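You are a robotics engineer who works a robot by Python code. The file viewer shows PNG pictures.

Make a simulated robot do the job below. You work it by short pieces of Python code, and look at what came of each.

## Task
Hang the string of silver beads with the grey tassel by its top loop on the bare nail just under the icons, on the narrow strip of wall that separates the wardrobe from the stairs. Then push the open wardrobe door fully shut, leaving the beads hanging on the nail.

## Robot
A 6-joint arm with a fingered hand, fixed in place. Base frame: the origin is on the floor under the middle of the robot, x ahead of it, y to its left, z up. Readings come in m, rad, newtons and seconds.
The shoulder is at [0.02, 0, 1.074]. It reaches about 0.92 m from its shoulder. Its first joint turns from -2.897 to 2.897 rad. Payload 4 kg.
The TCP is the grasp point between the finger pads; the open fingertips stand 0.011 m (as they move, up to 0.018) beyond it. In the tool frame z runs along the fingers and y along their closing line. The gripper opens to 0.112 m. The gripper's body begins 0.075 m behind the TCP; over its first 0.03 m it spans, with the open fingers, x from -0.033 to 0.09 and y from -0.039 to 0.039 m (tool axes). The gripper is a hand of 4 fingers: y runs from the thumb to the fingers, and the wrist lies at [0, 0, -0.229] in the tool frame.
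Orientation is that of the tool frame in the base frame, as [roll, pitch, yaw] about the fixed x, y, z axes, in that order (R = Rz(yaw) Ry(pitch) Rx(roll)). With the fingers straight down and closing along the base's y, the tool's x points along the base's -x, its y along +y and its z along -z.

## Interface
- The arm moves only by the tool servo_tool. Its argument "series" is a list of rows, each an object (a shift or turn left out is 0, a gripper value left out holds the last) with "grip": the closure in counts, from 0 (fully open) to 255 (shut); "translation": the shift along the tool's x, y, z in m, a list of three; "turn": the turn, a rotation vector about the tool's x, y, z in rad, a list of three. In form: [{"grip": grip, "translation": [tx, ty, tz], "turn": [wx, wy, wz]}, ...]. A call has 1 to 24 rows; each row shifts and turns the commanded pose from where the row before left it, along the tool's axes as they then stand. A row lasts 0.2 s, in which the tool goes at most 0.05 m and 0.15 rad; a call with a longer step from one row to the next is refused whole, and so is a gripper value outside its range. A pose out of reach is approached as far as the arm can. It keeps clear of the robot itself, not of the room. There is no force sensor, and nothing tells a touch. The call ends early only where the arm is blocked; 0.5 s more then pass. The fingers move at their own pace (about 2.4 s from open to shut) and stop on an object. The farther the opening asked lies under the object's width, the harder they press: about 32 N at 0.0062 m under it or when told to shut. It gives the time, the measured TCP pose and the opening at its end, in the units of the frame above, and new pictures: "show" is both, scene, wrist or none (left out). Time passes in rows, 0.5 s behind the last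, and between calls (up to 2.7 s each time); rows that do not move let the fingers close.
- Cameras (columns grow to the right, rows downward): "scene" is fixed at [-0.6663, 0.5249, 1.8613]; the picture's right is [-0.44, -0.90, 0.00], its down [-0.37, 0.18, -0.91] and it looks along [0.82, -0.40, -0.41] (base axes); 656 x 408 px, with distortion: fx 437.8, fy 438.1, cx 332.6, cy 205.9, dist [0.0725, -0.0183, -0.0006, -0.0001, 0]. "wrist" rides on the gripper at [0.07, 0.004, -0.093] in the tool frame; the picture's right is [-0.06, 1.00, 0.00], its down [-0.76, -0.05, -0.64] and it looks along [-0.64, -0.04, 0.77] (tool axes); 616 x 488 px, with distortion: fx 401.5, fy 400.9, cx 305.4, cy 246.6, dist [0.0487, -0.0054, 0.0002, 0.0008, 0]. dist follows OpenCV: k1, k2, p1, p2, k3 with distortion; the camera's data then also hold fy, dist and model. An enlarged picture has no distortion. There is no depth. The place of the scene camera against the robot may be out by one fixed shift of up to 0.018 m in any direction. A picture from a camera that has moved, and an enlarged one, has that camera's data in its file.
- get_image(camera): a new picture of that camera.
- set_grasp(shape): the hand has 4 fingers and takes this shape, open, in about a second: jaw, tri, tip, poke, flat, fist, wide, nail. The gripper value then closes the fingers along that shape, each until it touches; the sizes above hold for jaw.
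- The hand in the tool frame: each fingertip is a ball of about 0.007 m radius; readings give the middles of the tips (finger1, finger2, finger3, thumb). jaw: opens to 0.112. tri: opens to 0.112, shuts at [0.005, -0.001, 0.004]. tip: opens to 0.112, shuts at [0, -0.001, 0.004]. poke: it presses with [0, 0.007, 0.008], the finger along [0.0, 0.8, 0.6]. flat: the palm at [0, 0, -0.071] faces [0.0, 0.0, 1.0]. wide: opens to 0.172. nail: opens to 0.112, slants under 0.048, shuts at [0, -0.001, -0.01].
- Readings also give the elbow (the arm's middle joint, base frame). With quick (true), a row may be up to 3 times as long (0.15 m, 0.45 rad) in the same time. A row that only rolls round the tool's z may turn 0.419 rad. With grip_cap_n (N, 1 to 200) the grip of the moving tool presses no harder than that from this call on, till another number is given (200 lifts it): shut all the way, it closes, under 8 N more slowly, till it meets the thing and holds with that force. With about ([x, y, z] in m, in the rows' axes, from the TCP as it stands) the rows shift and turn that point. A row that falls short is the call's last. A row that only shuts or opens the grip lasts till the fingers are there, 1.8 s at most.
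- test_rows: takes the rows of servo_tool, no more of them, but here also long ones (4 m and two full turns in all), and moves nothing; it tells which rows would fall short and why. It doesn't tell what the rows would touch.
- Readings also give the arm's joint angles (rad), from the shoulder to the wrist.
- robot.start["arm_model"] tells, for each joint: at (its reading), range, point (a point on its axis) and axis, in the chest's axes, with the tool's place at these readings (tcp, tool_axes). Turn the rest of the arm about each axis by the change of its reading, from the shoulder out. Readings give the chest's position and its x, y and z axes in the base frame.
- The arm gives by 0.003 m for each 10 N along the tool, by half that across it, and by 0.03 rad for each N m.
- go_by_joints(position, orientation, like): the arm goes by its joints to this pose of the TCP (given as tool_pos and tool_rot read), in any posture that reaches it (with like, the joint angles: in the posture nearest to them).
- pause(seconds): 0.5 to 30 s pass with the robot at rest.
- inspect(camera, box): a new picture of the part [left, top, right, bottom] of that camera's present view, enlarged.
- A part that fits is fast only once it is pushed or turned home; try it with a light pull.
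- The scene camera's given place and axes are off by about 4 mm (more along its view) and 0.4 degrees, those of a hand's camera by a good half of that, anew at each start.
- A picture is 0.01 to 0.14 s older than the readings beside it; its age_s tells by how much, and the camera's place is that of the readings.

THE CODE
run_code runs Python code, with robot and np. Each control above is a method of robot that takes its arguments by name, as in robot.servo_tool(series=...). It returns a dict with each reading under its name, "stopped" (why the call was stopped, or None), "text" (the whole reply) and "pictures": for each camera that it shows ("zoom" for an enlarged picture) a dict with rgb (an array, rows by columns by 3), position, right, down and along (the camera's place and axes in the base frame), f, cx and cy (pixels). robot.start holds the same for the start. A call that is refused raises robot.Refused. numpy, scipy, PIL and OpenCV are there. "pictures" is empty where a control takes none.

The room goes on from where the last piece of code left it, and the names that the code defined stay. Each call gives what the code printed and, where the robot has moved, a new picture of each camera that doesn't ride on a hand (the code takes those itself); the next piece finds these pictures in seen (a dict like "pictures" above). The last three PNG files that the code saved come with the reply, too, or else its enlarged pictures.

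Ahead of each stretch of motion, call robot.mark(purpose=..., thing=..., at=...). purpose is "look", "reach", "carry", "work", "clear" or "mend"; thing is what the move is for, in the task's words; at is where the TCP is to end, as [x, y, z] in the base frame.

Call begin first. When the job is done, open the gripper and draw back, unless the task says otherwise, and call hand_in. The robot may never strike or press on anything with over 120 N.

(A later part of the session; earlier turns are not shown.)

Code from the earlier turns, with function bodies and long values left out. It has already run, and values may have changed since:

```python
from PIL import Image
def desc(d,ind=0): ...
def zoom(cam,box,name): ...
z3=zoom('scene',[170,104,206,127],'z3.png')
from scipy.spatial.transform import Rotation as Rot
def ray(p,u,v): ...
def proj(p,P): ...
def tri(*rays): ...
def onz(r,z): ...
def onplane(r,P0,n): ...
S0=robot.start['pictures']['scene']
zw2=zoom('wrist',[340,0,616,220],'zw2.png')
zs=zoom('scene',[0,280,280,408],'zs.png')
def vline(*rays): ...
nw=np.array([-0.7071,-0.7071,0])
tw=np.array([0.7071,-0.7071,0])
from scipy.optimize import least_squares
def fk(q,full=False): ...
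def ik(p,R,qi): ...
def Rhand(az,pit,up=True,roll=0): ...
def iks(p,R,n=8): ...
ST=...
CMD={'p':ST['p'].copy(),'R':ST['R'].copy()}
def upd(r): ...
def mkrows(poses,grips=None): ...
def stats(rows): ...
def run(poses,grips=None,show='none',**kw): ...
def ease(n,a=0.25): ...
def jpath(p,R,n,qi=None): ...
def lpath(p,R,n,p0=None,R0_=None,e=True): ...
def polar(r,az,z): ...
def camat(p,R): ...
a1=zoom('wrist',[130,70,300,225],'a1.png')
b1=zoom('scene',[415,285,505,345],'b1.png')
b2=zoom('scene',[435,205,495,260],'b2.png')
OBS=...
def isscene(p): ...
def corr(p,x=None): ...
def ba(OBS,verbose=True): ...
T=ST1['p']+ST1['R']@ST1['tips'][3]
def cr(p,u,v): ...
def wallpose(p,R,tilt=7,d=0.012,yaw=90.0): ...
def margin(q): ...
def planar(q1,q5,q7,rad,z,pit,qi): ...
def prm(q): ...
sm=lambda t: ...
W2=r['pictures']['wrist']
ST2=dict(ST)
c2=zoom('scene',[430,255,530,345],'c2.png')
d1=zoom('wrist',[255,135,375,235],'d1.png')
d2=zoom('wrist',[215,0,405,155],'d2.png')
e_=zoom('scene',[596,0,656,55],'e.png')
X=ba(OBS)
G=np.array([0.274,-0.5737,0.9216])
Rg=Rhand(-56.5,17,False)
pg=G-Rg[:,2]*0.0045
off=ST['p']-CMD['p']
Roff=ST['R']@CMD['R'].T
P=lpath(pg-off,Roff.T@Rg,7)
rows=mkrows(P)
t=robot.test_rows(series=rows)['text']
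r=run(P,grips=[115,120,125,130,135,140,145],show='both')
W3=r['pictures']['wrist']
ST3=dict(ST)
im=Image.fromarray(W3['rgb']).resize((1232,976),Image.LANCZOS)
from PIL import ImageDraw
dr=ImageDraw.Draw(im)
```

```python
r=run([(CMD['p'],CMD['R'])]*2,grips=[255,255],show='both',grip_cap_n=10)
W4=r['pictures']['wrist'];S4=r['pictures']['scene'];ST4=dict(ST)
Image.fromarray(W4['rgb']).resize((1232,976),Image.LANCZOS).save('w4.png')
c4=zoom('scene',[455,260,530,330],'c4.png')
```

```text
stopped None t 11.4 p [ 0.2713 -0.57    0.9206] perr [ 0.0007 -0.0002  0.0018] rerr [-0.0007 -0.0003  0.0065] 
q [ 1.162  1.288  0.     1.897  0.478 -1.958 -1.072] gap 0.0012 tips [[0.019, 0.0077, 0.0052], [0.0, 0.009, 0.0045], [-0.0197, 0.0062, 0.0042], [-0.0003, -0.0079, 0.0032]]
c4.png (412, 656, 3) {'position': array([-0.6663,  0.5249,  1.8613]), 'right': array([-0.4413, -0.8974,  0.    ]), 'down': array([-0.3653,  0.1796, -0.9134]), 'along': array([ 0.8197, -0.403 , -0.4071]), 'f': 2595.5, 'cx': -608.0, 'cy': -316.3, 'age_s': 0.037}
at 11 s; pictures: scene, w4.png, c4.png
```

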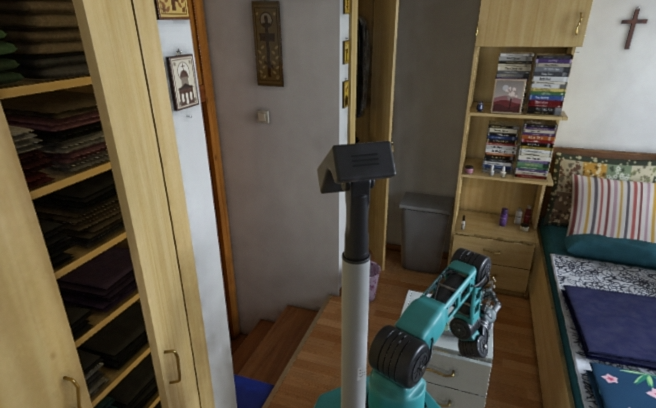

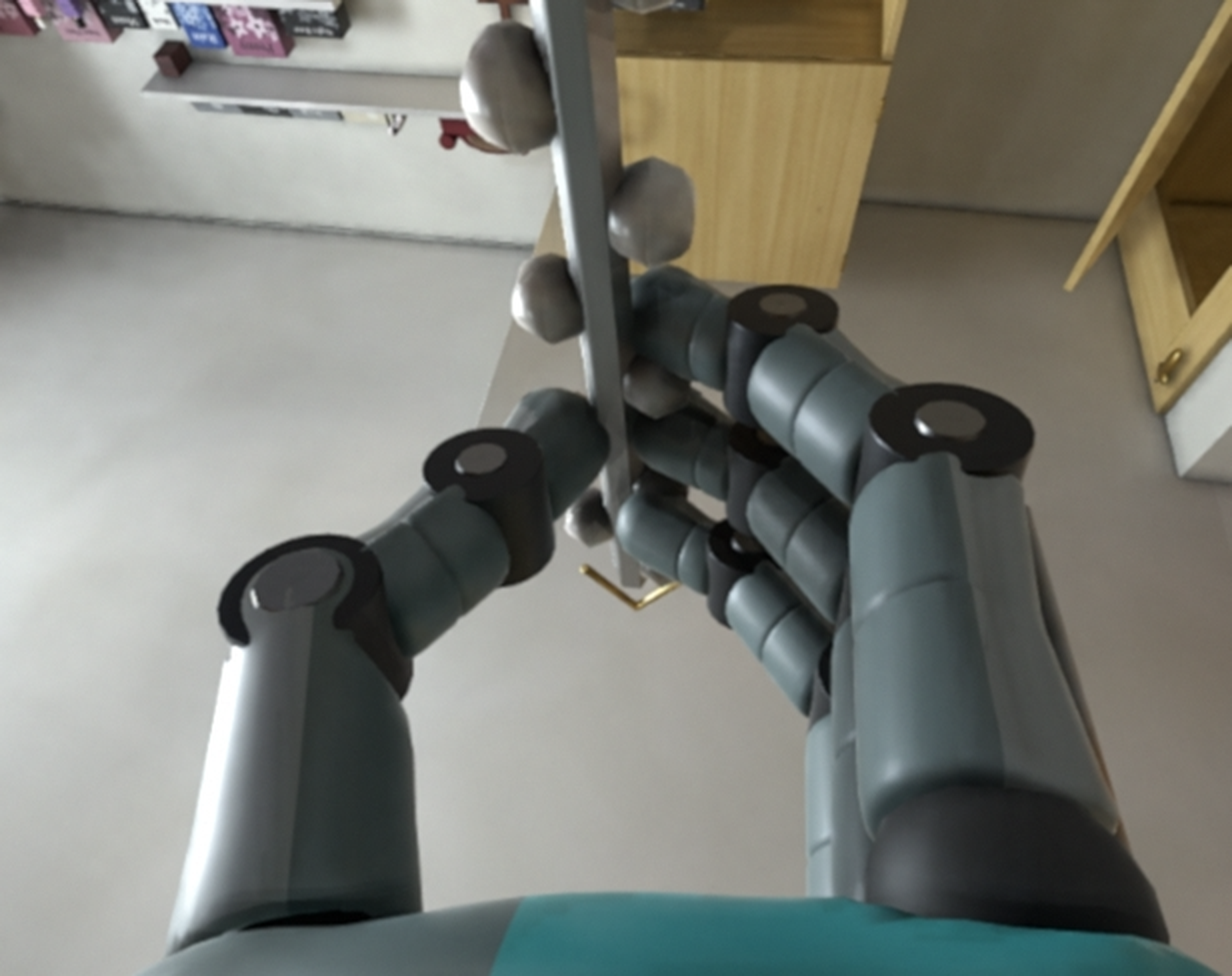

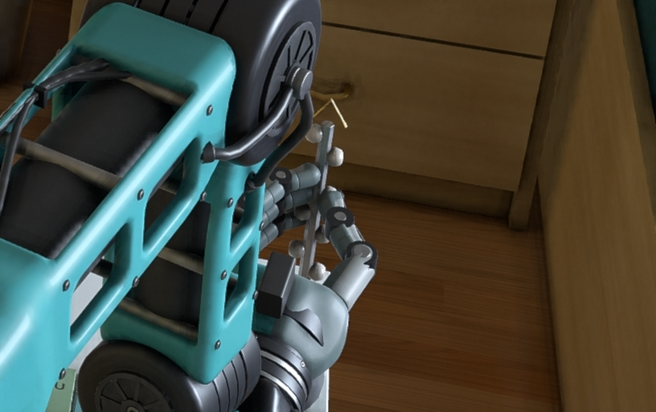

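```python
f1=zoom('wrist',[260,225,380,320],'f1.png')
f2=zoom('wrist',[200,0,420,175],'f2.png')
f3=zoom('scene',[473,268,513,294],'f3.png')
```

```text
f1.png (488, 616, 3) {'position': array([ 0.2362, -0.5104,  0.8255]), 'right': array([0.8184, 0.5717, 0.0579]), 'down': array([-0.5069,  0.6708,  0.5413]), 'along': array([ 0.2706, -0.4724,  0.8388]), 'f': 2062.2, 'cx': 233.2, 'cy': 110.9, 'age_s': 0.055}
f2.png (488, 616, 3) {'position': array([ 0.2362, -0.5104,  0.8255]), 'right': array([0.8184, 0.5717, 0.0579]), 'down': array([-0.5069,  0.6708,  0.5413]), 'along': array([ 0.2706, -0.4724,  0.8388]), 'f': 1129.9, 'cx': 295.4, 'cy': 685.9, 'age_s': 0.055}
f3.png (412, 656, 3) {'position': array([-0.6663,  0.5249,  1.8613]), 'right': array([-0.4413, -0.8974,  0.    ]), 'down': array([-0.3653,  0.1796, -0.9134]), 'along': array([ 0.8197, -0.403 , -0.4071]), 'f': 6955.9, 'cx': -2192.4, 'cy': -974.0, 'age_s': 0.037}
at 11 s; pictures: f1.png, f2.png, f3.png
```

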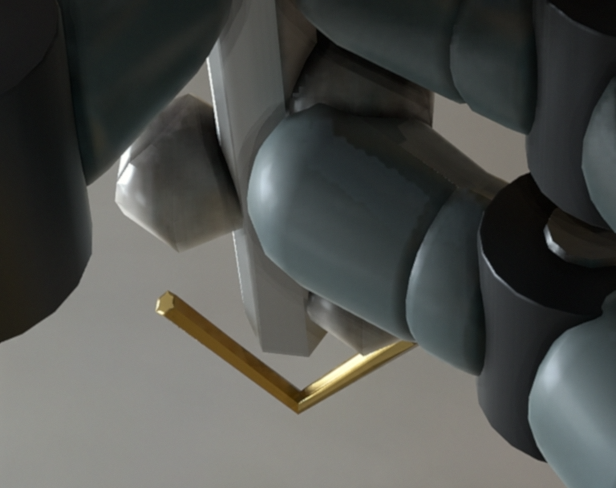

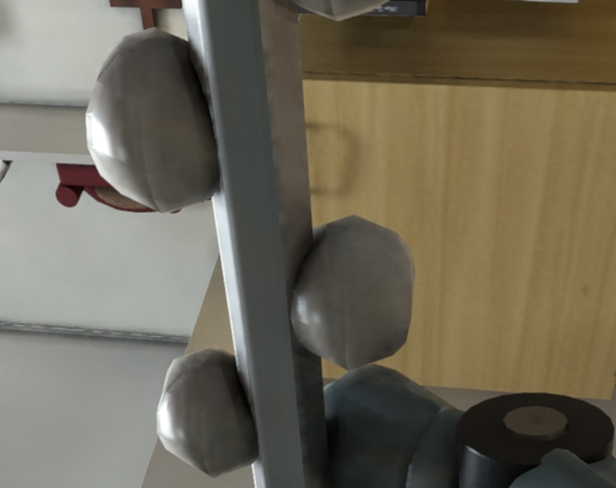

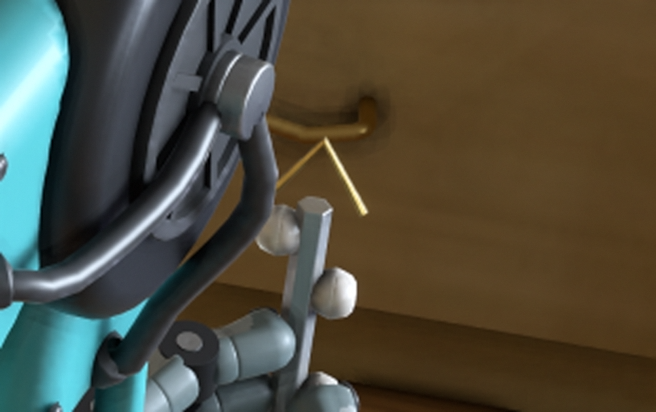

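```python
for k,(u,v) in {'apex':(629,613),'wR':(574,573),'wL':(680,590),'b2':(579,521),'b3':(657,490),'b4':(565,431),'b5':(656,382),'b6':(541,299)}.items():
    OBS[k].append((W3,(u+.5)/2-.5,(v+.5)/2-.5))
X=ba(OBS,False)
for k in ('apex','wL','wR','rodtop','b1','b2','b3','b4','b5','b6'): print(k,X[k],[np.round(proj(corr(p),X[k])-[u,v],1).tolist() for p,u,v in OBS[k]])
MOD={'apex':np.zeros(3),'wL':np.array([0,0.0108,-0.0174]),'wR':np.array([0,-0.0108,-0.0174]),'rodtop':np.array([0,0,-0.0174])}
for k in range(1,13): MOD['b%d'%k]=np.array([0,0.0072*(1 if k%2 else -1),-0.0255-0.01385*(k-1)])
MOD['tassel']=np.array([0,0,-0.2055])
def fitobj(obs,p0,R0_):
    def f(x):
        R=R0_@Rot.from_rotvec(x[3:]).as_matrix();res=[]
        for n,p,u,v in obs:
            res+=list((proj(corr(p),p0+x[:3]+R@MOD[n])-[u,v])/(np.hypot(1.2,p['f']*0.0007)*(1 if n in('apex','wL','wR','rodtop') else 2)))
        return np.r_[res,x[:3]/0.05,x[3:]/0.5]
    s=least_squares(f,np.zeros(6));sd=np.sqrt(np.diag(np.linalg.inv(s.jac.T@s.jac)))
    print('dx',s.x[:3],'drot deg',np.degrees(s.x[3:]),'sd',sd[:3],np.degrees(sd[3:]),'\nres',s.fun[:-6].round(1))
    return p0+s.x[:3],R0_@Rot.from_rotvec(s.x[3:]).as_matrix()
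Ro0=Rot.from_euler('z',-44.7,degrees=True).as_matrix()
po,Ro=fitobj([('apex',f1,299,406),('wR',f1,164,303),('b2',f1,181,172),('b6',f2,213,412),('b7',f2,352,292),('b8',f2,157,120),('apex',f3,326,140),('wR',f3,365,214),('rodtop',f3,315,206),('b2',f3,334,293),('b1',f3,276,231)],X['apex'],Ro0)
pin=ST['R'].T@(po-ST['p']);Rin=ST['R'].T@Ro
print(pin,Rin)
for x_ in(-0.019,0,0.019):
    s=(x_-pin[0])/Rin[0,2];print(pin+Rin[:,2]*s)
```

```text
cal [-0.0014 -0.0048 -0.0032 -0.0014 -0.0013  0.0012  0.0003 -0.001  -0.0018
  0.0004 -0.0033 -0.0014] 
sd [0.0044 0.0058 0.0042 0.0023 0.0026 0.0023 0.0012 0.0009 0.0008 0.0021
 0.0013 0.0017] cost 9.068534561811711
apex [ 0.2741 -0.5745  0.9869] [[-0.9, -0.2], [0.6, -0.6], [0.5, -0.0], [-0.3, -0.2]]
wL [ 0.2814 -0.5661  0.9694] [[3.0, 1.5], [-1.9, -0.5], [1.2, 0.5], [-0.7, -1.3]]
wR [ 0.2664 -0.5815  0.9695] [[-3.2, 1.0], [3.0, 0.1], [-1.4, 0.5], [0.2, -0.4]]
rodtop [ 0.2739 -0.574   0.9697] [[0.3, -0.3], [0.0, -0.1]]
b1 [ 0.2787 -0.5689  0.9615] [[1.7, 0.9], [-0.6, 0.1], [0.3, -0.0]]
b2 [ 0.2687 -0.5789  0.9478] [[-0.5, 1.0], [2.0, 0.0], [-1.2, 0.3], [1.1, -0.2]]
b3 [ 0.2784 -0.5686  0.9341] [[1.4, -0.1], [-1.8, 0.4], [0.5, -0.3], [0.2, 0.3]]
b4 [ 0.2686 -0.5785  0.9202] [[-0.4, 0.3], [0.0, -0.4], [-1.3, -0.5], [0.4, -0.6]]
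b5 [ 0.2781 -0.568   0.9065] [[0.2, -0.4], [-0.7, 0.6], [-0.2, -0.3], [0.1, 0.6]]
b6 [ 0.2682 -0.5781  0.893 ] [[-0.2, -0.1], [0.4, -0.1], [-0.8, -1.4], [0.0, 0.1]]
dx [ 0.0026 -0.0004  0.0022] drot deg [-0.4643  1.3019 -0.1177] sd [0.0002 0.0002 0.0004] [0.1127 0.2376 0.9668] 
res [ 1.6  0.5 -1.5 -0.3 -0.5  0.3 -2.  -0.2  4.   1.  -1.9 -1.1  0.2 -1.8
  0.3 -1.8  0.2 -1.8  0.2 -0.8  0.2 -0.9]
[-0.0634  0.0014  0.0268] [[ 0.3086 -0.0534 -0.9497]
 [ 0.1942  0.9809  0.008 ]
 [ 0.9312 -0.1869  0.3131]]
[-0.019   0.0011  0.0122]
[0.     0.0009 0.0059]
[ 0.019   0.0008 -0.0004]
at 11 s; pictures: none, as the robot has not moved
```

```python
pl=CMD['p']+[0,0,0.045]
P=lpath(pl,Rot.from_euler('z',-2,degrees=True).as_matrix()@CMD['R'],6)
t=robot.test_rows(series=mkrows(P))['text'];print(t);assert 'every row' in t
robot.mark(purpose='carry',thing='string of silver beads',at=[0.727,0.312,1.495])
r=run(P,show='both')
W5=r['pictures']['wrist'];ST5=dict(ST)
Image.fromarray(W5['rgb']).resize((1232,976),Image.LANCZOS).save('w5.png')
g1=zoom('wrist',[260,225,380,320],'g1.png')
g3=zoom('scene',[450,245,540,340],'g3.png')
```

```text
every row is in reach
fingertips at the last pose, as now bent (base frame): [[0.284, -0.573, 0.948], [0.282, -0.568, 0.966], [0.276, -0.564, 0.984], [0.266, -0.575, 0.966]]
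stopped None t 13.1 p [ 0.2713 -0.5683  0.964 ] perr [0.0007 0.0015 0.0002] rerr [ 0.     -0.0016  0.0046] 
q [ 1.154  1.168  0.     1.986  0.414 -1.913 -1.14 ] gap 0.0013 tips [[0.0195, 0.0074, 0.0043], [0.0, 0.009, 0.0045], [-0.0186, 0.0057, 0.0044], [-0.0003, -0.0069, 0.0036]]
g1.png (488, 616, 3) {'position': array([ 0.2385, -0.5083,  0.8687]), 'right': array([0.8371, 0.5439, 0.0572]), 'down': array([-0.4836,  0.6873,  0.5421]), 'along': array([ 0.2556, -0.4815,  0.8384]), 'f': 2062.2, 'cx': 233.2, 'cy': 110.9, 'age_s': 0.053}
g3.png (412, 656, 3) {'position': array([-0.6663,  0.5249,  1.8613]), 'right': array([-0.4413, -0.8974,  0.    ]), 'down': array([-0.3653,  0.1796, -0.9134]), 'along': array([ 0.8197, -0.403 , -0.4071]), 'f': 1915.8, 'cx': -373.2, 'cy': -168.9, 'age_s': 0.068}
at 13 s; pictures: scene, w5.png, g1.png, g3.png
```

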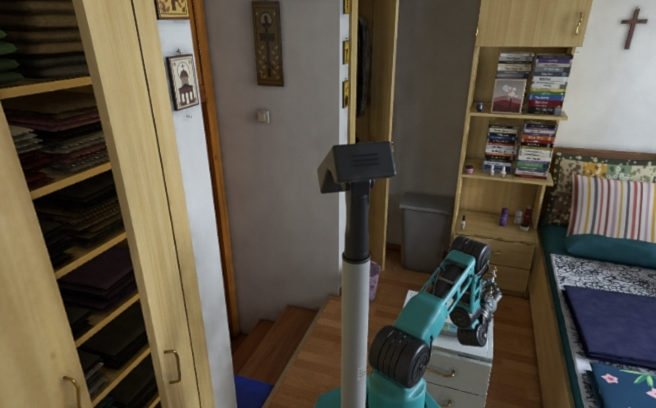

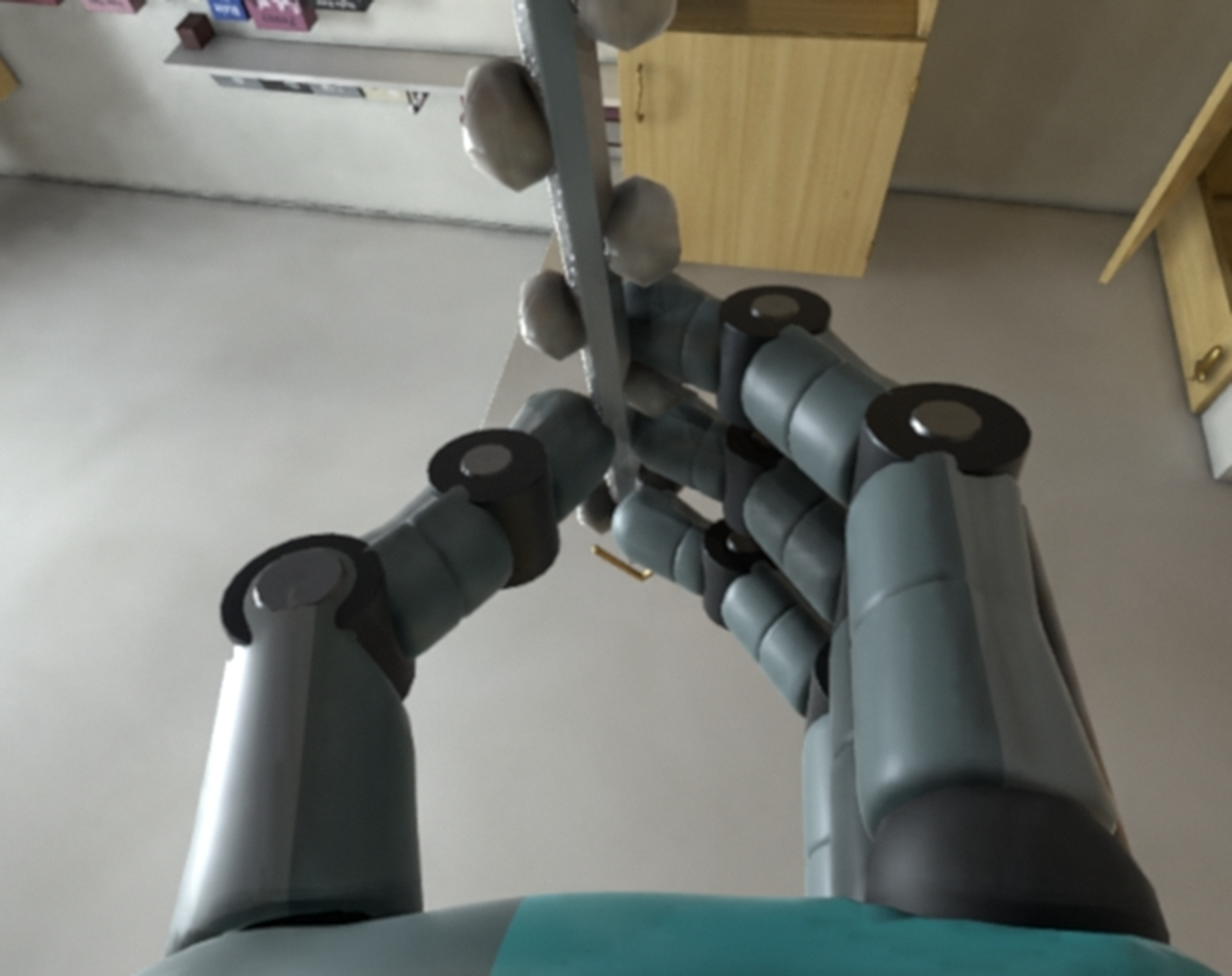

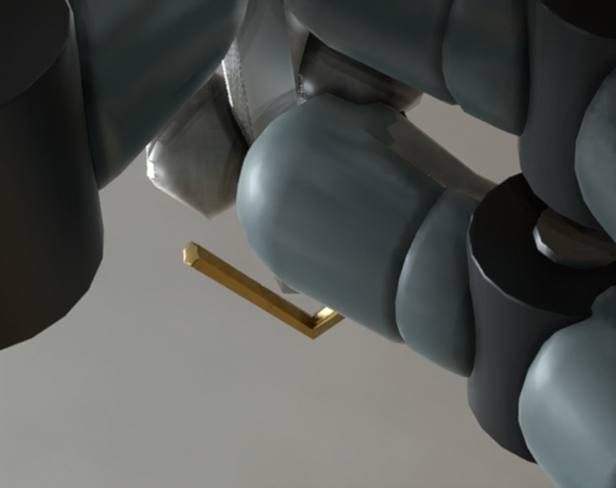

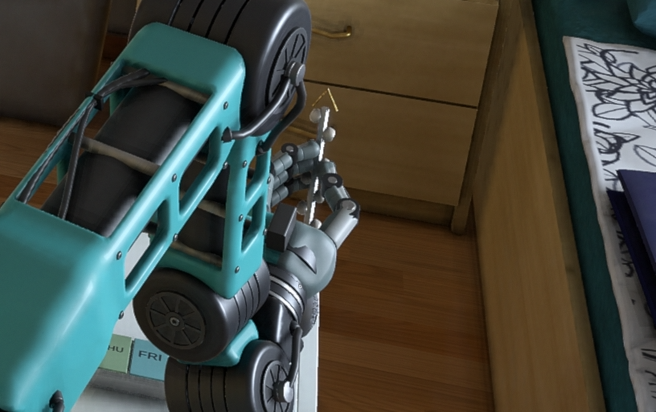

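```python
h1=zoom('wrist',[260,225,380,320],'h1.png')
h2=zoom('wrist',[200,0,420,175],'h2.png')
h3=zoom('scene',[468,259,522,293],'h3.png')
```

```text
h1.png (488, 616, 3) {'position': array([ 0.2385, -0.5083,  0.8687]), 'right': array([0.8371, 0.5439, 0.0572]), 'down': array([-0.4836,  0.6873,  0.5421]), 'along': array([ 0.2556, -0.4815,  0.8384]), 'f': 2062.2, 'cx': 233.2, 'cy': 110.9, 'age_s': 0.053}
h2.png (488, 616, 3) {'position': array([ 0.2385, -0.5083,  0.8687]), 'right': array([0.8371, 0.5439, 0.0572]), 'down': array([-0.4836,  0.6873,  0.5421]), 'along': array([ 0.2556, -0.4815,  0.8384]), 'f': 1129.9, 'cx': 295.4, 'cy': 685.9, 'age_s': 0.053}
h3.png (412, 656, 3) {'position': array([-0.6663,  0.5249,  1.8613]), 'right': array([-0.4413, -0.8974,  0.    ]), 'down': array([-0.3653,  0.1796, -0.9134]), 'along': array([ 0.8197, -0.403 , -0.4071]), 'f': 5319.2, 'cx': -1622.7, 'cy': -637.4, 'age_s': 0.068}
at 13 s; pictures: h1.png, h2.png, h3.png
```

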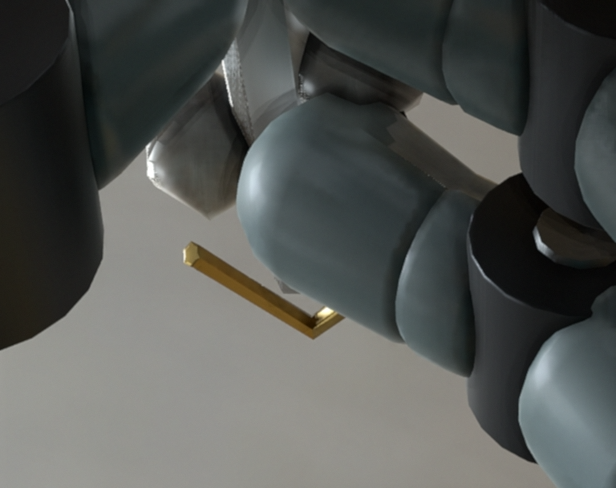

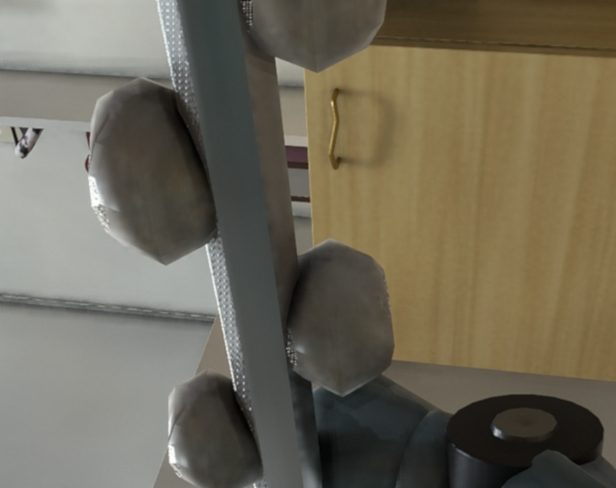

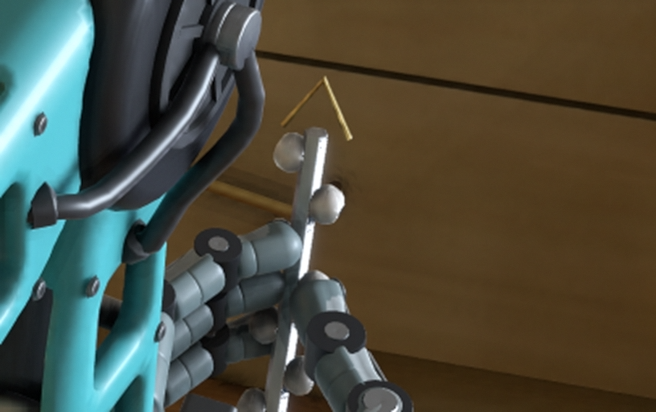

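```python
po,Ro=fitobj([('apex',h1,313,331),('wR',h1,190,254),('b6',h2,220,433),('b7',h2,342,317),('b8',h2,155,171),('apex',h3,325,78),('wR',h3,351,139),('wL',h3,283,125),('rodtop',h3,317,132),('b2',h3,327,204),('b1',h3,292,152)],ST['p']+ST['R']@pin,ST['R']@Rin)
pin=ST['R'].T@(po-ST['p']);Rin=ST['R'].T@Ro
print(pin,Rin,Rot.from_matrix(Ro).as_euler('ZYX',degrees=True))
for x_ in(-0.019,0,0.019):
    s=(x_-pin[0])/Rin[0,2];print(pin+Rin[:,2]*s)
r=robot.pause(seconds=1.0);upd(r);print(ST)
i1=zoom('wrist',[260,225,380,320],'i1.png')
i2=zoom('wrist',[200,0,420,175],'i2.png')
```

```text
dx [ 0.0061 -0.006   0.0002] drot deg [-0.4344  5.1906 -4.9372] sd [0.0002 0.0002 0.0004] [0.1106 0.1983 0.9345] 
res [ 4.3  0.9 -5.4 -0.7 -3.8 -0.1  7.9  0.5 -3.5 -0.8 -0.7 -2.7  0.4 -2.4
 -1.9 -2.9 -0.7 -2.7  0.3 -1.2 -0.9 -1.4]
[-0.0612  0.0035  0.0348] [[ 0.3963 -0.0159 -0.918 ]
 [ 0.1073  0.9938  0.0291]
 [ 0.9118 -0.11    0.3956]] [-51.9446   6.4112  -1.1555]
[-0.019   0.0021  0.0166]
[0.     0.0015 0.0084]
[0.019  0.0009 0.0003]
{'p': array([ 0.2712, -0.5683,  0.964 ]), 'R': array([[ 0.1543,  0.8482,  0.5068],
       [-0.2529,  0.5297, -0.8096],
       [-0.9551, -0.0033,  0.2963]]), 'q': array([ 1.155,  1.168,  0.   ,  1.986,  0.414, -1.913, -1.14 ]), 'tips': array([[ 0.019 ,  0.0064,  0.004 ],
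       [ 0.    ,  0.0089,  0.0046],
       [-0.0196,  0.0018,  0.0028],
       [-0.0003, -0.0069,  0.0036]]), 'gap': 0.0012}
i1.png (488, 616, 3) {'position': array([ 0.2384, -0.5083,  0.8686]), 'right': array([0.8371, 0.544 , 0.0573]), 'down': array([-0.4838,  0.6873,  0.5419]), 'along': array([ 0.2554, -0.4813,  0.8385]), 'f': 2062.2, 'cx': 233.2, 'cy': 110.9, 'age_s': 0.051}
i2.png (488, 616, 3) {'position': array([ 0.2384, -0.5083,  0.8686]), 'right': array([0.8371, 0.544 , 0.0573]), 'down': array([-0.4838,  0.6873,  0.5419]), 'along': array([ 0.2554, -0.4813,  0.8385]), 'f': 1129.9, 'cx': 295.4, 'cy': 685.9, 'age_s': 0.051}
at 14 s; pictures: scene, i1.png, i2.png
```

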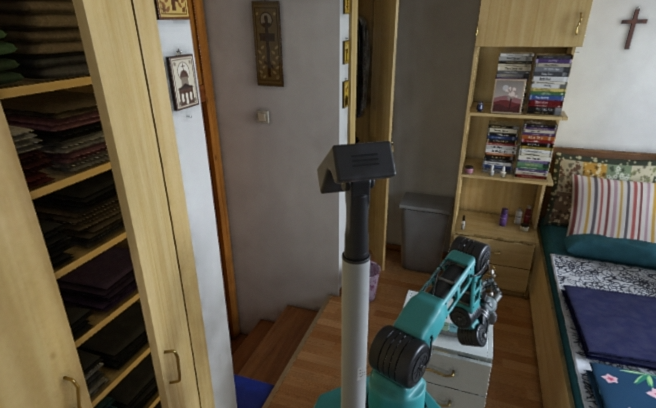

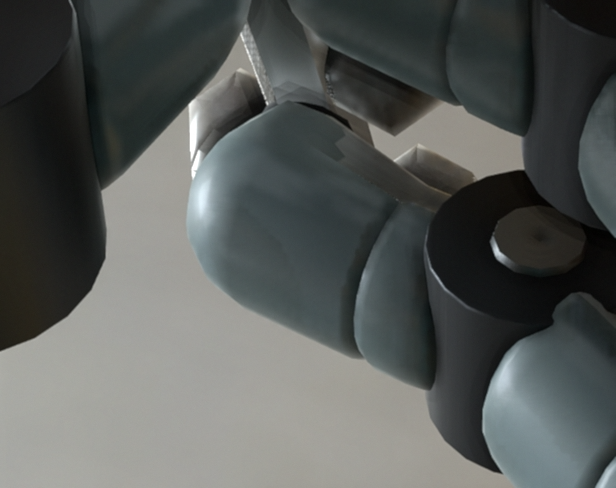

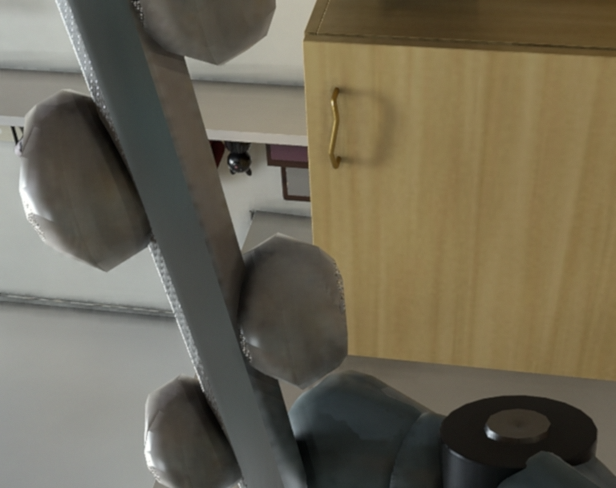

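```python
r=robot.get_image(camera='wrist');W6=r['pictures']['wrist']
Image.fromarray(W6['rgb']).resize((1232,976),Image.LANCZOS).save('w6.png')
j3=zoom('scene',[464,259,524,297],'j3.png')
j4=zoom('wrist',[215,120,405,270],'j4.png')
```

```text
j3.png (412, 656, 3) {'position': array([-0.6663,  0.5249,  1.8613]), 'right': array([-0.4413, -0.8974,  0.    ]), 'down': array([-0.3653,  0.1796, -0.9134]), 'along': array([ 0.8197, -0.403 , -0.4071]), 'f': 4759.3, 'cx': -1406.5, 'cy': -569.4, 'age_s': 0.067}
j4.png (488, 616, 3) {'position': array([ 0.2384, -0.5083,  0.8686]), 'right': array([0.8371, 0.544 , 0.0573]), 'down': array([-0.4838,  0.6873,  0.5419]), 'along': array([ 0.2554, -0.4813,  0.8385]), 'f': 1305.7, 'cx': 293.3, 'cy': 410.8, 'age_s': 0.051}
at 14 s; pictures: w6.png, j3.png, j4.png
```

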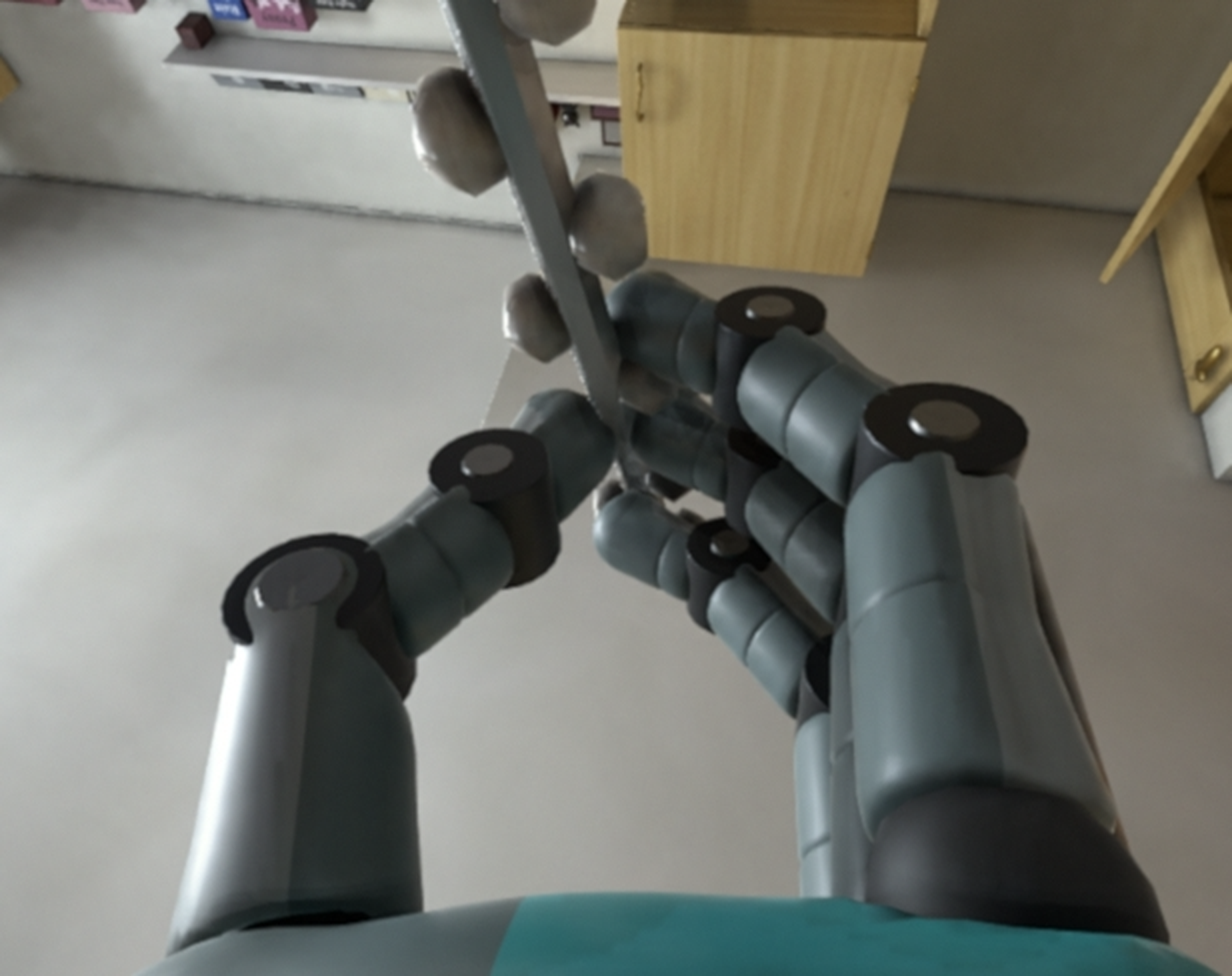

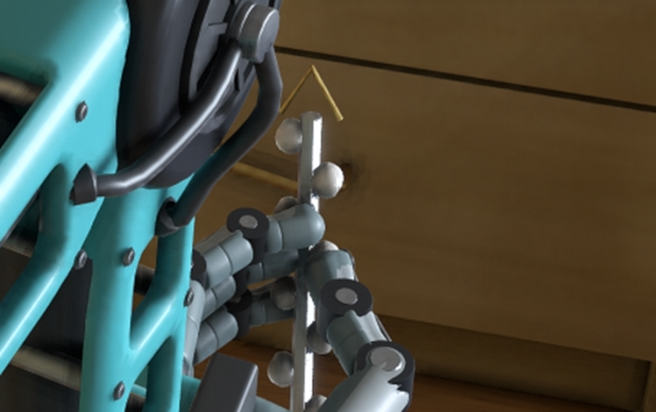

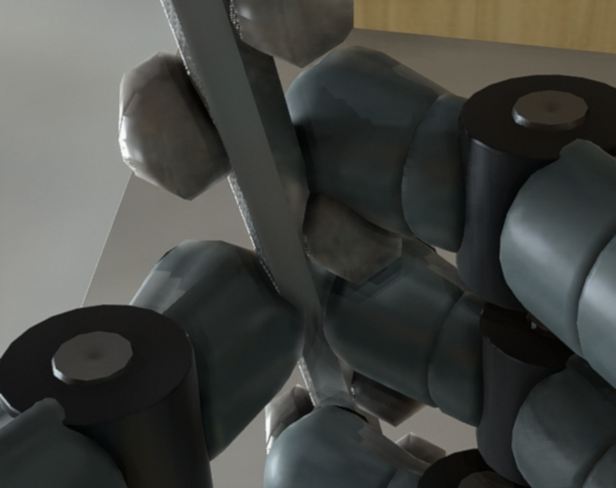

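```python
def fitobj(obs,p0,R0_,lines=(),verbose=True):
    def f(x):
        R=R0_@Rot.from_rotvec(x[3:6]).as_matrix();res=[];Sx=np.array([1,x[6],1])
        for n,p,u,v in obs:
            res+=list((proj(corr(p),p0+x[:3]+R@(MOD[n]*Sx))-[u,v])/(np.hypot(1.2,p['f']*0.0007)*(1 if n in('apex','wL','wR','rodtop') else 2.5)))
        for p,u,v in lines:
            o,d=cr(p,u,v);nn=np.cross(d,R[:,2]);nn/=np.linalg.norm(nn)
            dist=np.linalg.norm(p0-o)
            res.append((p0+x[:3]-o)@nn/(0.0002 if dist<0.5 else 0.001))
        return np.r_[res,x[:3]/0.05,x[3:6]/0.5,(x[6]-0.9)/0.2]
    s=least_squares(f,np.r_[np.zeros(6),0.9]);sd=np.sqrt(np.diag(np.linalg.inv(s.jac.T@s.jac)))
    if verbose: print('scale',s.x[6].round(3),'sd',sd[:3],np.degrees(sd[3:6]),'\nres',s.fun[:-7].round(1))
    return p0+s.x[:3],R0_@Rot.from_rotvec(s.x[3:6]).as_matrix()
def inhand(po,Ro,st):
    a=st['R'].T@(po-st['p']);Rr=st['R'].T@Ro
    print('apex in hand',a,'axis',Rr[:,2],'world yaw,pitch,roll',Rot.from_matrix(Ro).as_euler('ZYX',degrees=True))
    print('   rod at fingers',[(a+Rr[:,2]*(x_-a[0])/Rr[0,2]).round(4).tolist() for x_ in(-0.019,0,0.019)])
    return a,Rr
inhand(X['apex'],Ro0,ST3)
inhand(*fitobj([('apex',f1,299,406),('wR',f1,164,303),('b2',f1,181,172),('b6',f2,213,412),('b7',f2,352,292),('b8',f2,157,120),('apex',f3,326,140),('wR',f3,365,214),('rodtop',f3,315,206),('b2',f3,334,293),('b1',f3,276,231)],X['apex'],Ro0),ST4)
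inhand(*fitobj([('apex',h1,313,331),('wR',h1,190,254),('b6',h2,220,433),('b7',h2,342,317),('b8',h2,155,171),('apex',h3,325,78),('wR',h3,351,139),('wL',h3,283,125),('rodtop',h3,317,132),('b2',h3,327,204),('b1',h3,292,152)],po,Ro),ST5)
po,Ro=fitobj([('b6',j4,177,125),('b7',i2,293,311),('b8',i2,86,180),('apex',j3,314,66),('wR',j3,341,119),('rodtop',j3,311,115),('b2',j3,328,180),('b1',j3,292,135),('b5',j3,285,294),('b7',j3,282,369)],po,Ro,lines=[(i2,132,58),(i2,199,252),(j4,243,100),(j4,331,390)])
pin,Rin=inhand(po,Ro,ST)
print('tassel',po+Ro@MOD['tassel'])
```

```text
apex in hand [-0.0619 -0.0006  0.0244] axis [-0.956  -0.0044  0.2934] world yaw,pitch,roll [-44.7   0.    0. ]
   rod at fingers [[-0.019, -0.0004, 0.0113], [-0.0, -0.0003, 0.0054], [0.019, -0.0002, -0.0004]]
scale 0.925 sd [0.0002 0.0002 0.0005] [0.1322 0.2692 1.1192] 
res [-0.8 -0.4  0.9  0.3  0.1  0.7 -0.9  0.3  1.2  0.8 -0.7 -1.4  0.3 -0.8
 -0.4 -0.7  0.3 -0.7 -0.  -0.2  0.4 -0.2]
apex in hand [-0.0625  0.0011  0.0262] axis [-0.9465  0.0055  0.3225] world yaw,pitch,roll [-45.2156   1.8304  -0.2277]
   rod at fingers [[-0.019, 0.0008, 0.0114], [0.0, 0.0007, 0.0049], [0.019, 0.0006, -0.0016]]
scale 0.825 sd [0.0002 0.0002 0.0005] [0.1155 0.2207 1.201 ] 
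res [-0.9 -0.3  0.7  0.3 -1.1  0.9  1.   0.6 -0.5 -1.3 -0.3 -0.6 -1.1 -0.6
  0.  -0.5 -0.6 -0.6 -0.2 -0.2 -0.2 -0.2]
apex in hand [-0.0594  0.0026  0.0335] axis [-0.9118  0.0239  0.4099] world yaw,pitch,roll [-52.9367   7.254   -0.8841]
   rod at fingers [[-0.019, 0.0016, 0.0153], [0.0, 0.0011, 0.0067], [0.019, 0.0006, -0.0018]]
scale 0.785 sd [0.0006 0.0014 0.0009] [0.3425 1.092  2.2428] 
res [-0.7  0.9 -0.2  0.3  0.2 -0.7  0.6 -0.  -0.2  0.1  0.6  0.  -0.  -0.
  0.2  0.  -0.  -0.5 -0.2 -0.4 -1.   0.6  0.8 -1.1]
apex in hand [-0.0592  0.0084  0.0328] axis [-0.91    0.1106  0.3996] world yaw,pitch,roll [-55.524    6.7532  -6.2476]
   rod at fingers [[-0.019, 0.0035, 0.0151], [0.0, 0.0012, 0.0068], [0.019, -0.0011, -0.0016]]
tassel [ 0.2538 -0.5683  0.8273]
at 14 s; pictures: none, as the robot has not moved
```

```python
pm=np.array([0.347,-0.548,0.972]);Rm=Rhand(-59.2,19,False)
P=lpath(pm,Rm,7)
q=ST['q'].copy()
for p,R in P:
    q,e=ik(p,R,q);print(q.round(2),round(e,5))
t=robot.test_rows(series=mkrows(P))['text'];print(t);assert 'every row' in t
r=run(P,show='both')
W7=r['pictures']['wrist'];ST7=dict(ST)
Image.fromarray(W7['rgb']).resize((1232,976),Image.LANCZOS).save('w7.png')
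u,v=proj(corr(S0),ST['p']+[0,0,0.02]);print(u,v)
k3=zoom('scene',[int(u-32),int(v-22),int(u+32),int(v+22)],'k3.png')
k2=zoom('wrist',[170,0,420,200],'k2.png')
```

```text
[ 1.15  1.17  0.    1.99  0.39 -1.9  -1.17] 0.0
[ 1.13  1.16  0.    1.98  0.32 -1.89 -1.23] 0.0
[ 1.1   1.16  0.    1.98  0.25 -1.88 -1.31] 0.0
[ 1.08  1.15  0.    1.97  0.17 -1.87 -1.39] 0.0
[ 1.06  1.15  0.    1.96  0.09 -1.86 -1.48] 0.0
[ 1.04  1.15  0.    1.94  0.02 -1.86 -1.55] 0.0
[ 1.03  1.15  0.    1.94 -0.   -1.85 -1.57] 0.0
every row is in reach
fingertips at the last pose, as now bent (base frame): [[0.358, -0.552, 0.956], [0.357, -0.546, 0.974], [0.347, -0.542, 0.992], [0.343, -0.553, 0.974]]
stopped None t 16.0 p [ 0.3478 -0.5469  0.9737] perr [0.0008 0.0011 0.0017] rerr [-0.0031 -0.0011  0.0041] 
q [ 1.031  1.152  0.     1.944  0.01  -1.861 -1.56 ] gap 0.0009 tips [[0.0203, 0.007, 0.004], [0.0, 0.0089, 0.0046], [-0.0196, 0.0018, 0.0028], [0.0001, -0.0077, 0.0034]]
472.541203906625 267.1757183056947
k3.png (412, 656, 3) {'position': array([-0.6663,  0.5249,  1.8613]), 'right': array([-0.4413, -0.8974,  0.    ]), 'down': array([-0.3653,  0.1796, -0.9134]), 'along': array([ 0.8197, -0.403 , -0.4071]), 'f': 4110.3, 'cx': -969.1, 'cy': -363.1, 'age_s': 0.098}
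k2.png (488, 616, 3) {'position': array([ 0.3165, -0.4899,  0.8761]), 'right': array([0.8442, 0.5329, 0.0578]), 'down': array([-0.4833,  0.71  ,  0.5122]), 'along': array([ 0.2319, -0.4603,  0.8569]), 'f': 994.5, 'cx': 333.6, 'cy': 602.1, 'age_s': 0.049}
at 16 s; pictures: scene, w7.png, k3.png, k2.png
```

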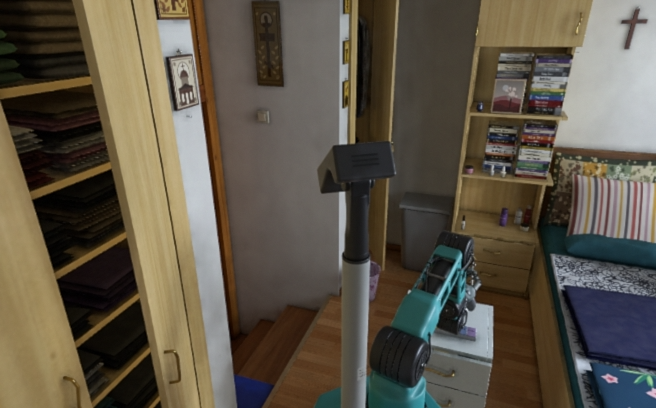

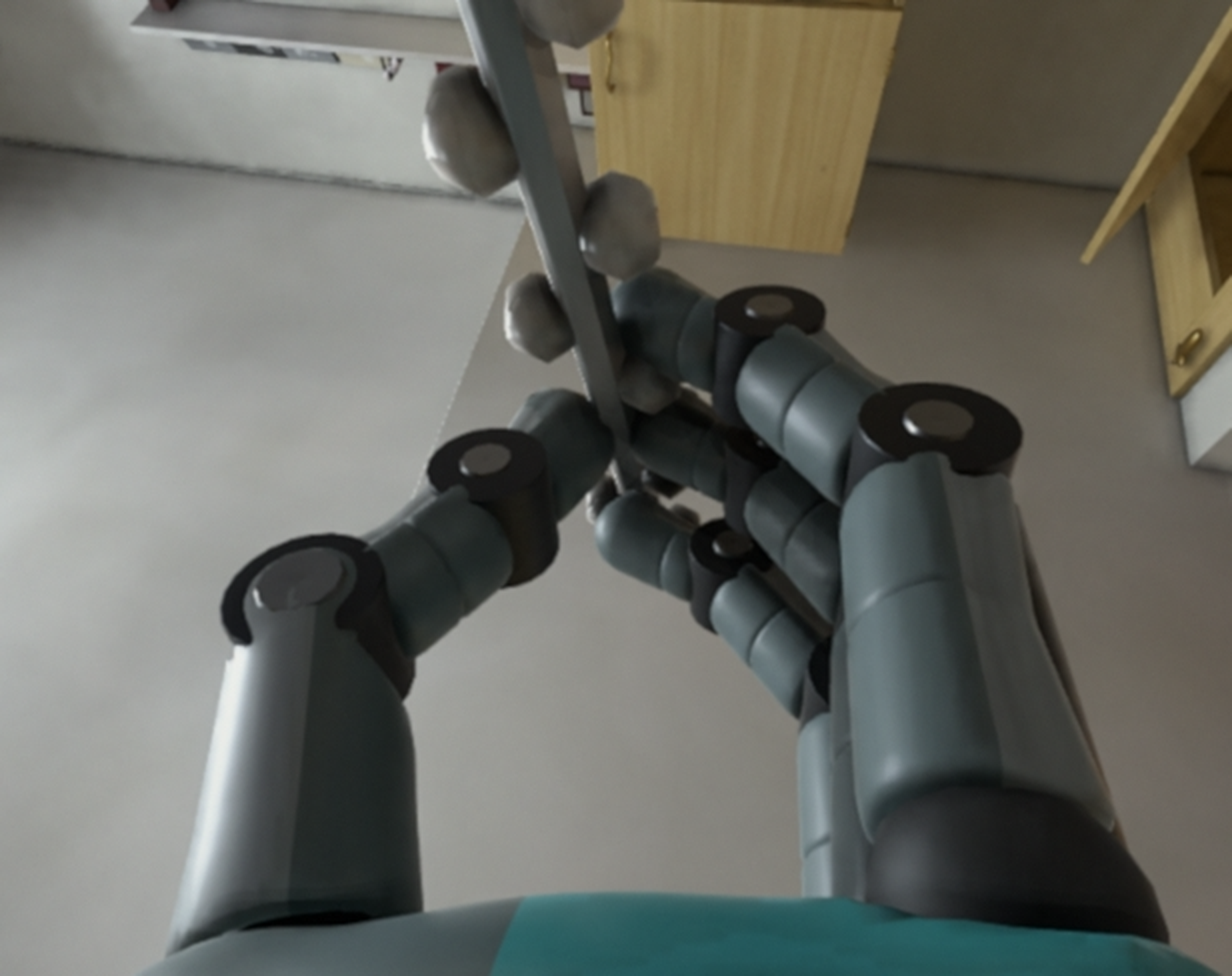

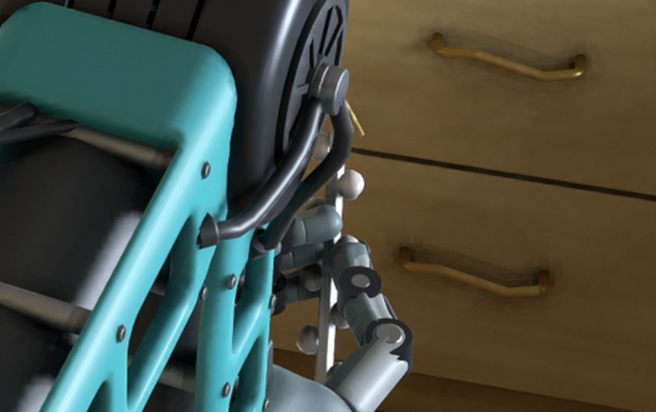

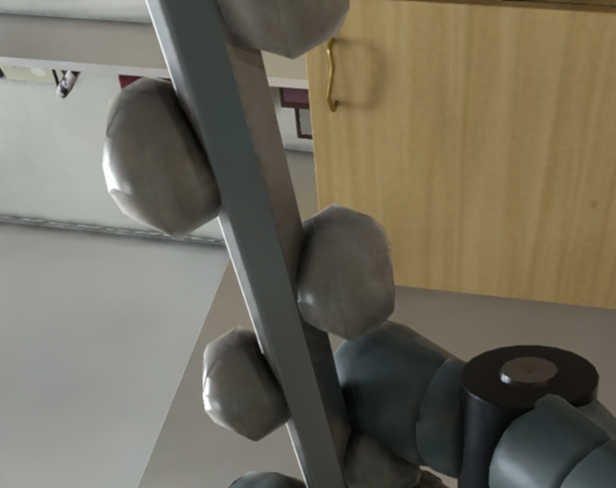

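```python
po,Ro=fitobj([('b6',k2,250,383),('b7',k2,346,272),('b8',k2,166,156),('wR',k3,362,135),('b2',k3,349,184),('b7',k3,309,340)],ST['p']+ST['R']@pin,ST['R']@Rin,lines=[(k2,215,52),(k2,261,206),(k2,310,400)])
pin7,Rin7=inhand(po,Ro,ST)
e1,res=vline(cr(zs,552,410),cr(zs,508,2),cr(z3,578,410),cr(z3,527,2),cr(zw2,117,270),cr(zw2,197,486));Pw=np.r_[e1,0]
nb=onplane(cr(z3,294,217),Pw,nw); nh=onplane(cr(z3,372,222),nb,tw);print(nb,nh)
def hang(d,dz=0,dt=0,tilt=8,yaw=45.3,pin_=None,Rin_=None):
    pin_=pin if pin_ is None else pin_; Rin_=Rin if Rin_ is None else Rin_
    Ro=Rot.from_euler('ZYX',[yaw,tilt,0],degrees=True).as_matrix()
    A=nb+nw*d+tw*dt+[0,0,0.012+dz]
    R=Ro@Rin_.T
    return A-R@pin_,R
pin,Rin=pin7,Rin7
for yaw in (45.3,41):
  for args in [(0.011,),(0.035,),(0.05,-0.05),(0.05,-0.1),(0.05,-0.13),(0.06,-0.04,0.05),(0.08,-0.03,0.08)]:
    p,R=hang(*args,yaw=yaw);q,e=ik(p,R,[-0.3,0.7,0,0.7,-0.3,0,-1.5])
    c=corr(camat(p,R))
    print(yaw,args,p,'az',np.degrees(np.arctan2(R[1,2],R[0,2])).round(1),'pit',np.degrees(np.arcsin(R[2,2])).round(1),q.round(2),round(e,4),margin(q),'nail px(2x)',(2*proj(c,nb)).round(),(2*proj(c,nh)).round())
```

```text
scale 0.772 sd [0.001  0.002  0.0014] [0.4438 1.646  2.3634] 
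res [-0.1  0.6 -0.3  0.1 -0.1 -0.3  0.7 -0.1  0.4  0.2  0.1  0.1 -0.4  0.9
 -0.9]
apex in hand [-0.0565  0.0052  0.0349] axis [-0.8928  0.0823  0.4429] world yaw,pitch,roll [-58.5274   7.2388  -4.706 ]
   rod at fingers [[-0.019, 0.0017, 0.0163], [-0.0, -0.0, 0.0069], [0.019, -0.0018, -0.0026]]
[0.7477 0.3286 1.5546] [0.7352 0.3161 1.5549]
45.3 (0.011,) [0.729  0.3102 1.5018] az 42.7 pit 18.3 [-0.22  0.76  0.    0.59 -0.5  -0.12 -1.38] 0.0 0.0115 nail px(2x) [639. 496.] [641. 570.]
45.3 (0.035,) [0.712  0.2932 1.5018] az 42.7 pit 18.3 [-0.2   0.65  0.    0.8  -0.53 -0.22 -1.42] 0.0 0.0286 nail px(2x) [637. 409.] [638. 473.]
45.3 (0.05, -0.05) [0.7014 0.2826 1.4518] az 42.7 pit 18.3 [-0.17  0.59  0.    1.1  -0.6  -0.42 -1.55] 0.0 0.0647 nail px(2x) [655. 471.] [657. 523.]
45.3 (0.05, -0.1) [0.7014 0.2826 1.4018] az 42.7 pit 18.3 [-0.17  0.61  0.    1.24 -0.65 -0.54 -1.66] 0.0 0.087 nail px(2x) [669. 548.] [671. 595.]
45.3 (0.05, -0.13) [0.7014 0.2826 1.3718] az 42.7 pit 18.3 [-0.16  0.63  0.    1.31 -0.69 -0.61 -1.73] 0.0 0.0984 nail px(2x) [675. 584.] [678. 628.]
45.3 (0.06, -0.04, 0.05) [0.7297 0.2402 1.4618] az 42.7 pit 18.3 [-0.08  0.67  0.    0.91 -0.67 -0.33 -1.49] 0.0 0.0402 nail px(2x) [826. 408.] [835. 460.]
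45.3 (0.08, -0.03, 0.08) [0.7368 0.2049 1.4718] az 42.7 pit 18.3 [-0.01  0.7   0.    0.82 -0.72 -0.28 -1.45] 0.0 0.0306 nail px(2x) [929. 320.] [942. 369.]
41 (0.011,) [0.7282 0.3111 1.5018] az 38.4 pit 18.3 [-0.26  0.7   0.    0.71 -0.39 -0.17 -1.42] 0.0 0.0205 nail px(2x) [643. 496.] [639. 570.]
41 (0.035,) [0.7112 0.2941 1.5018] az 38.4 pit 18.3 [-0.24  0.61  0.    0.89 -0.42 -0.25 -1.45] 0.0 0.0379 nail px(2x) [648. 408.] [644. 473.]
41 (0.05, -0.05) [0.7006 0.2835 1.4518] az 38.4 pit 18.3 [-0.22  0.55  0.    1.16 -0.48 -0.45 -1.56] 0.0 0.0746 nail px(2x) [668. 470.] [666. 523.]
41 (0.05, -0.1) [0.7006 0.2835 1.4018] az 38.4 pit 18.3 [-0.21  0.57  0.    1.3  -0.53 -0.58 -1.64] 0.0 0.0973 nail px(2x) [680. 548.] [678. 595.]
41 (0.05, -0.13) [0.7006 0.2835 1.3718] az 38.4 pit 18.3 [-0.2   0.59  0.    1.37 -0.57 -0.66 -1.7 ] 0.0 0.1091 nail px(2x) [685. 584.] [684. 628.]
41 (0.06, -0.04, 0.05) [0.7289 0.2411 1.4618] az 38.4 pit 18.3 [-0.12  0.62  0.    1.   -0.56 -0.36 -1.52] 0.0 0.0518 nail px(2x) [844. 418.] [849. 471.]
41 (0.08, -0.03, 0.08) [0.736  0.2057 1.4718] az 38.4 pit 18.3 [-0.05  0.64  0.    0.93 -0.62 -0.32 -1.49] 0.0 0.0433 nail px(2x) [956. 334.] [965. 385.]
at 16 s; pictures: none, as the robot has not moved
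```

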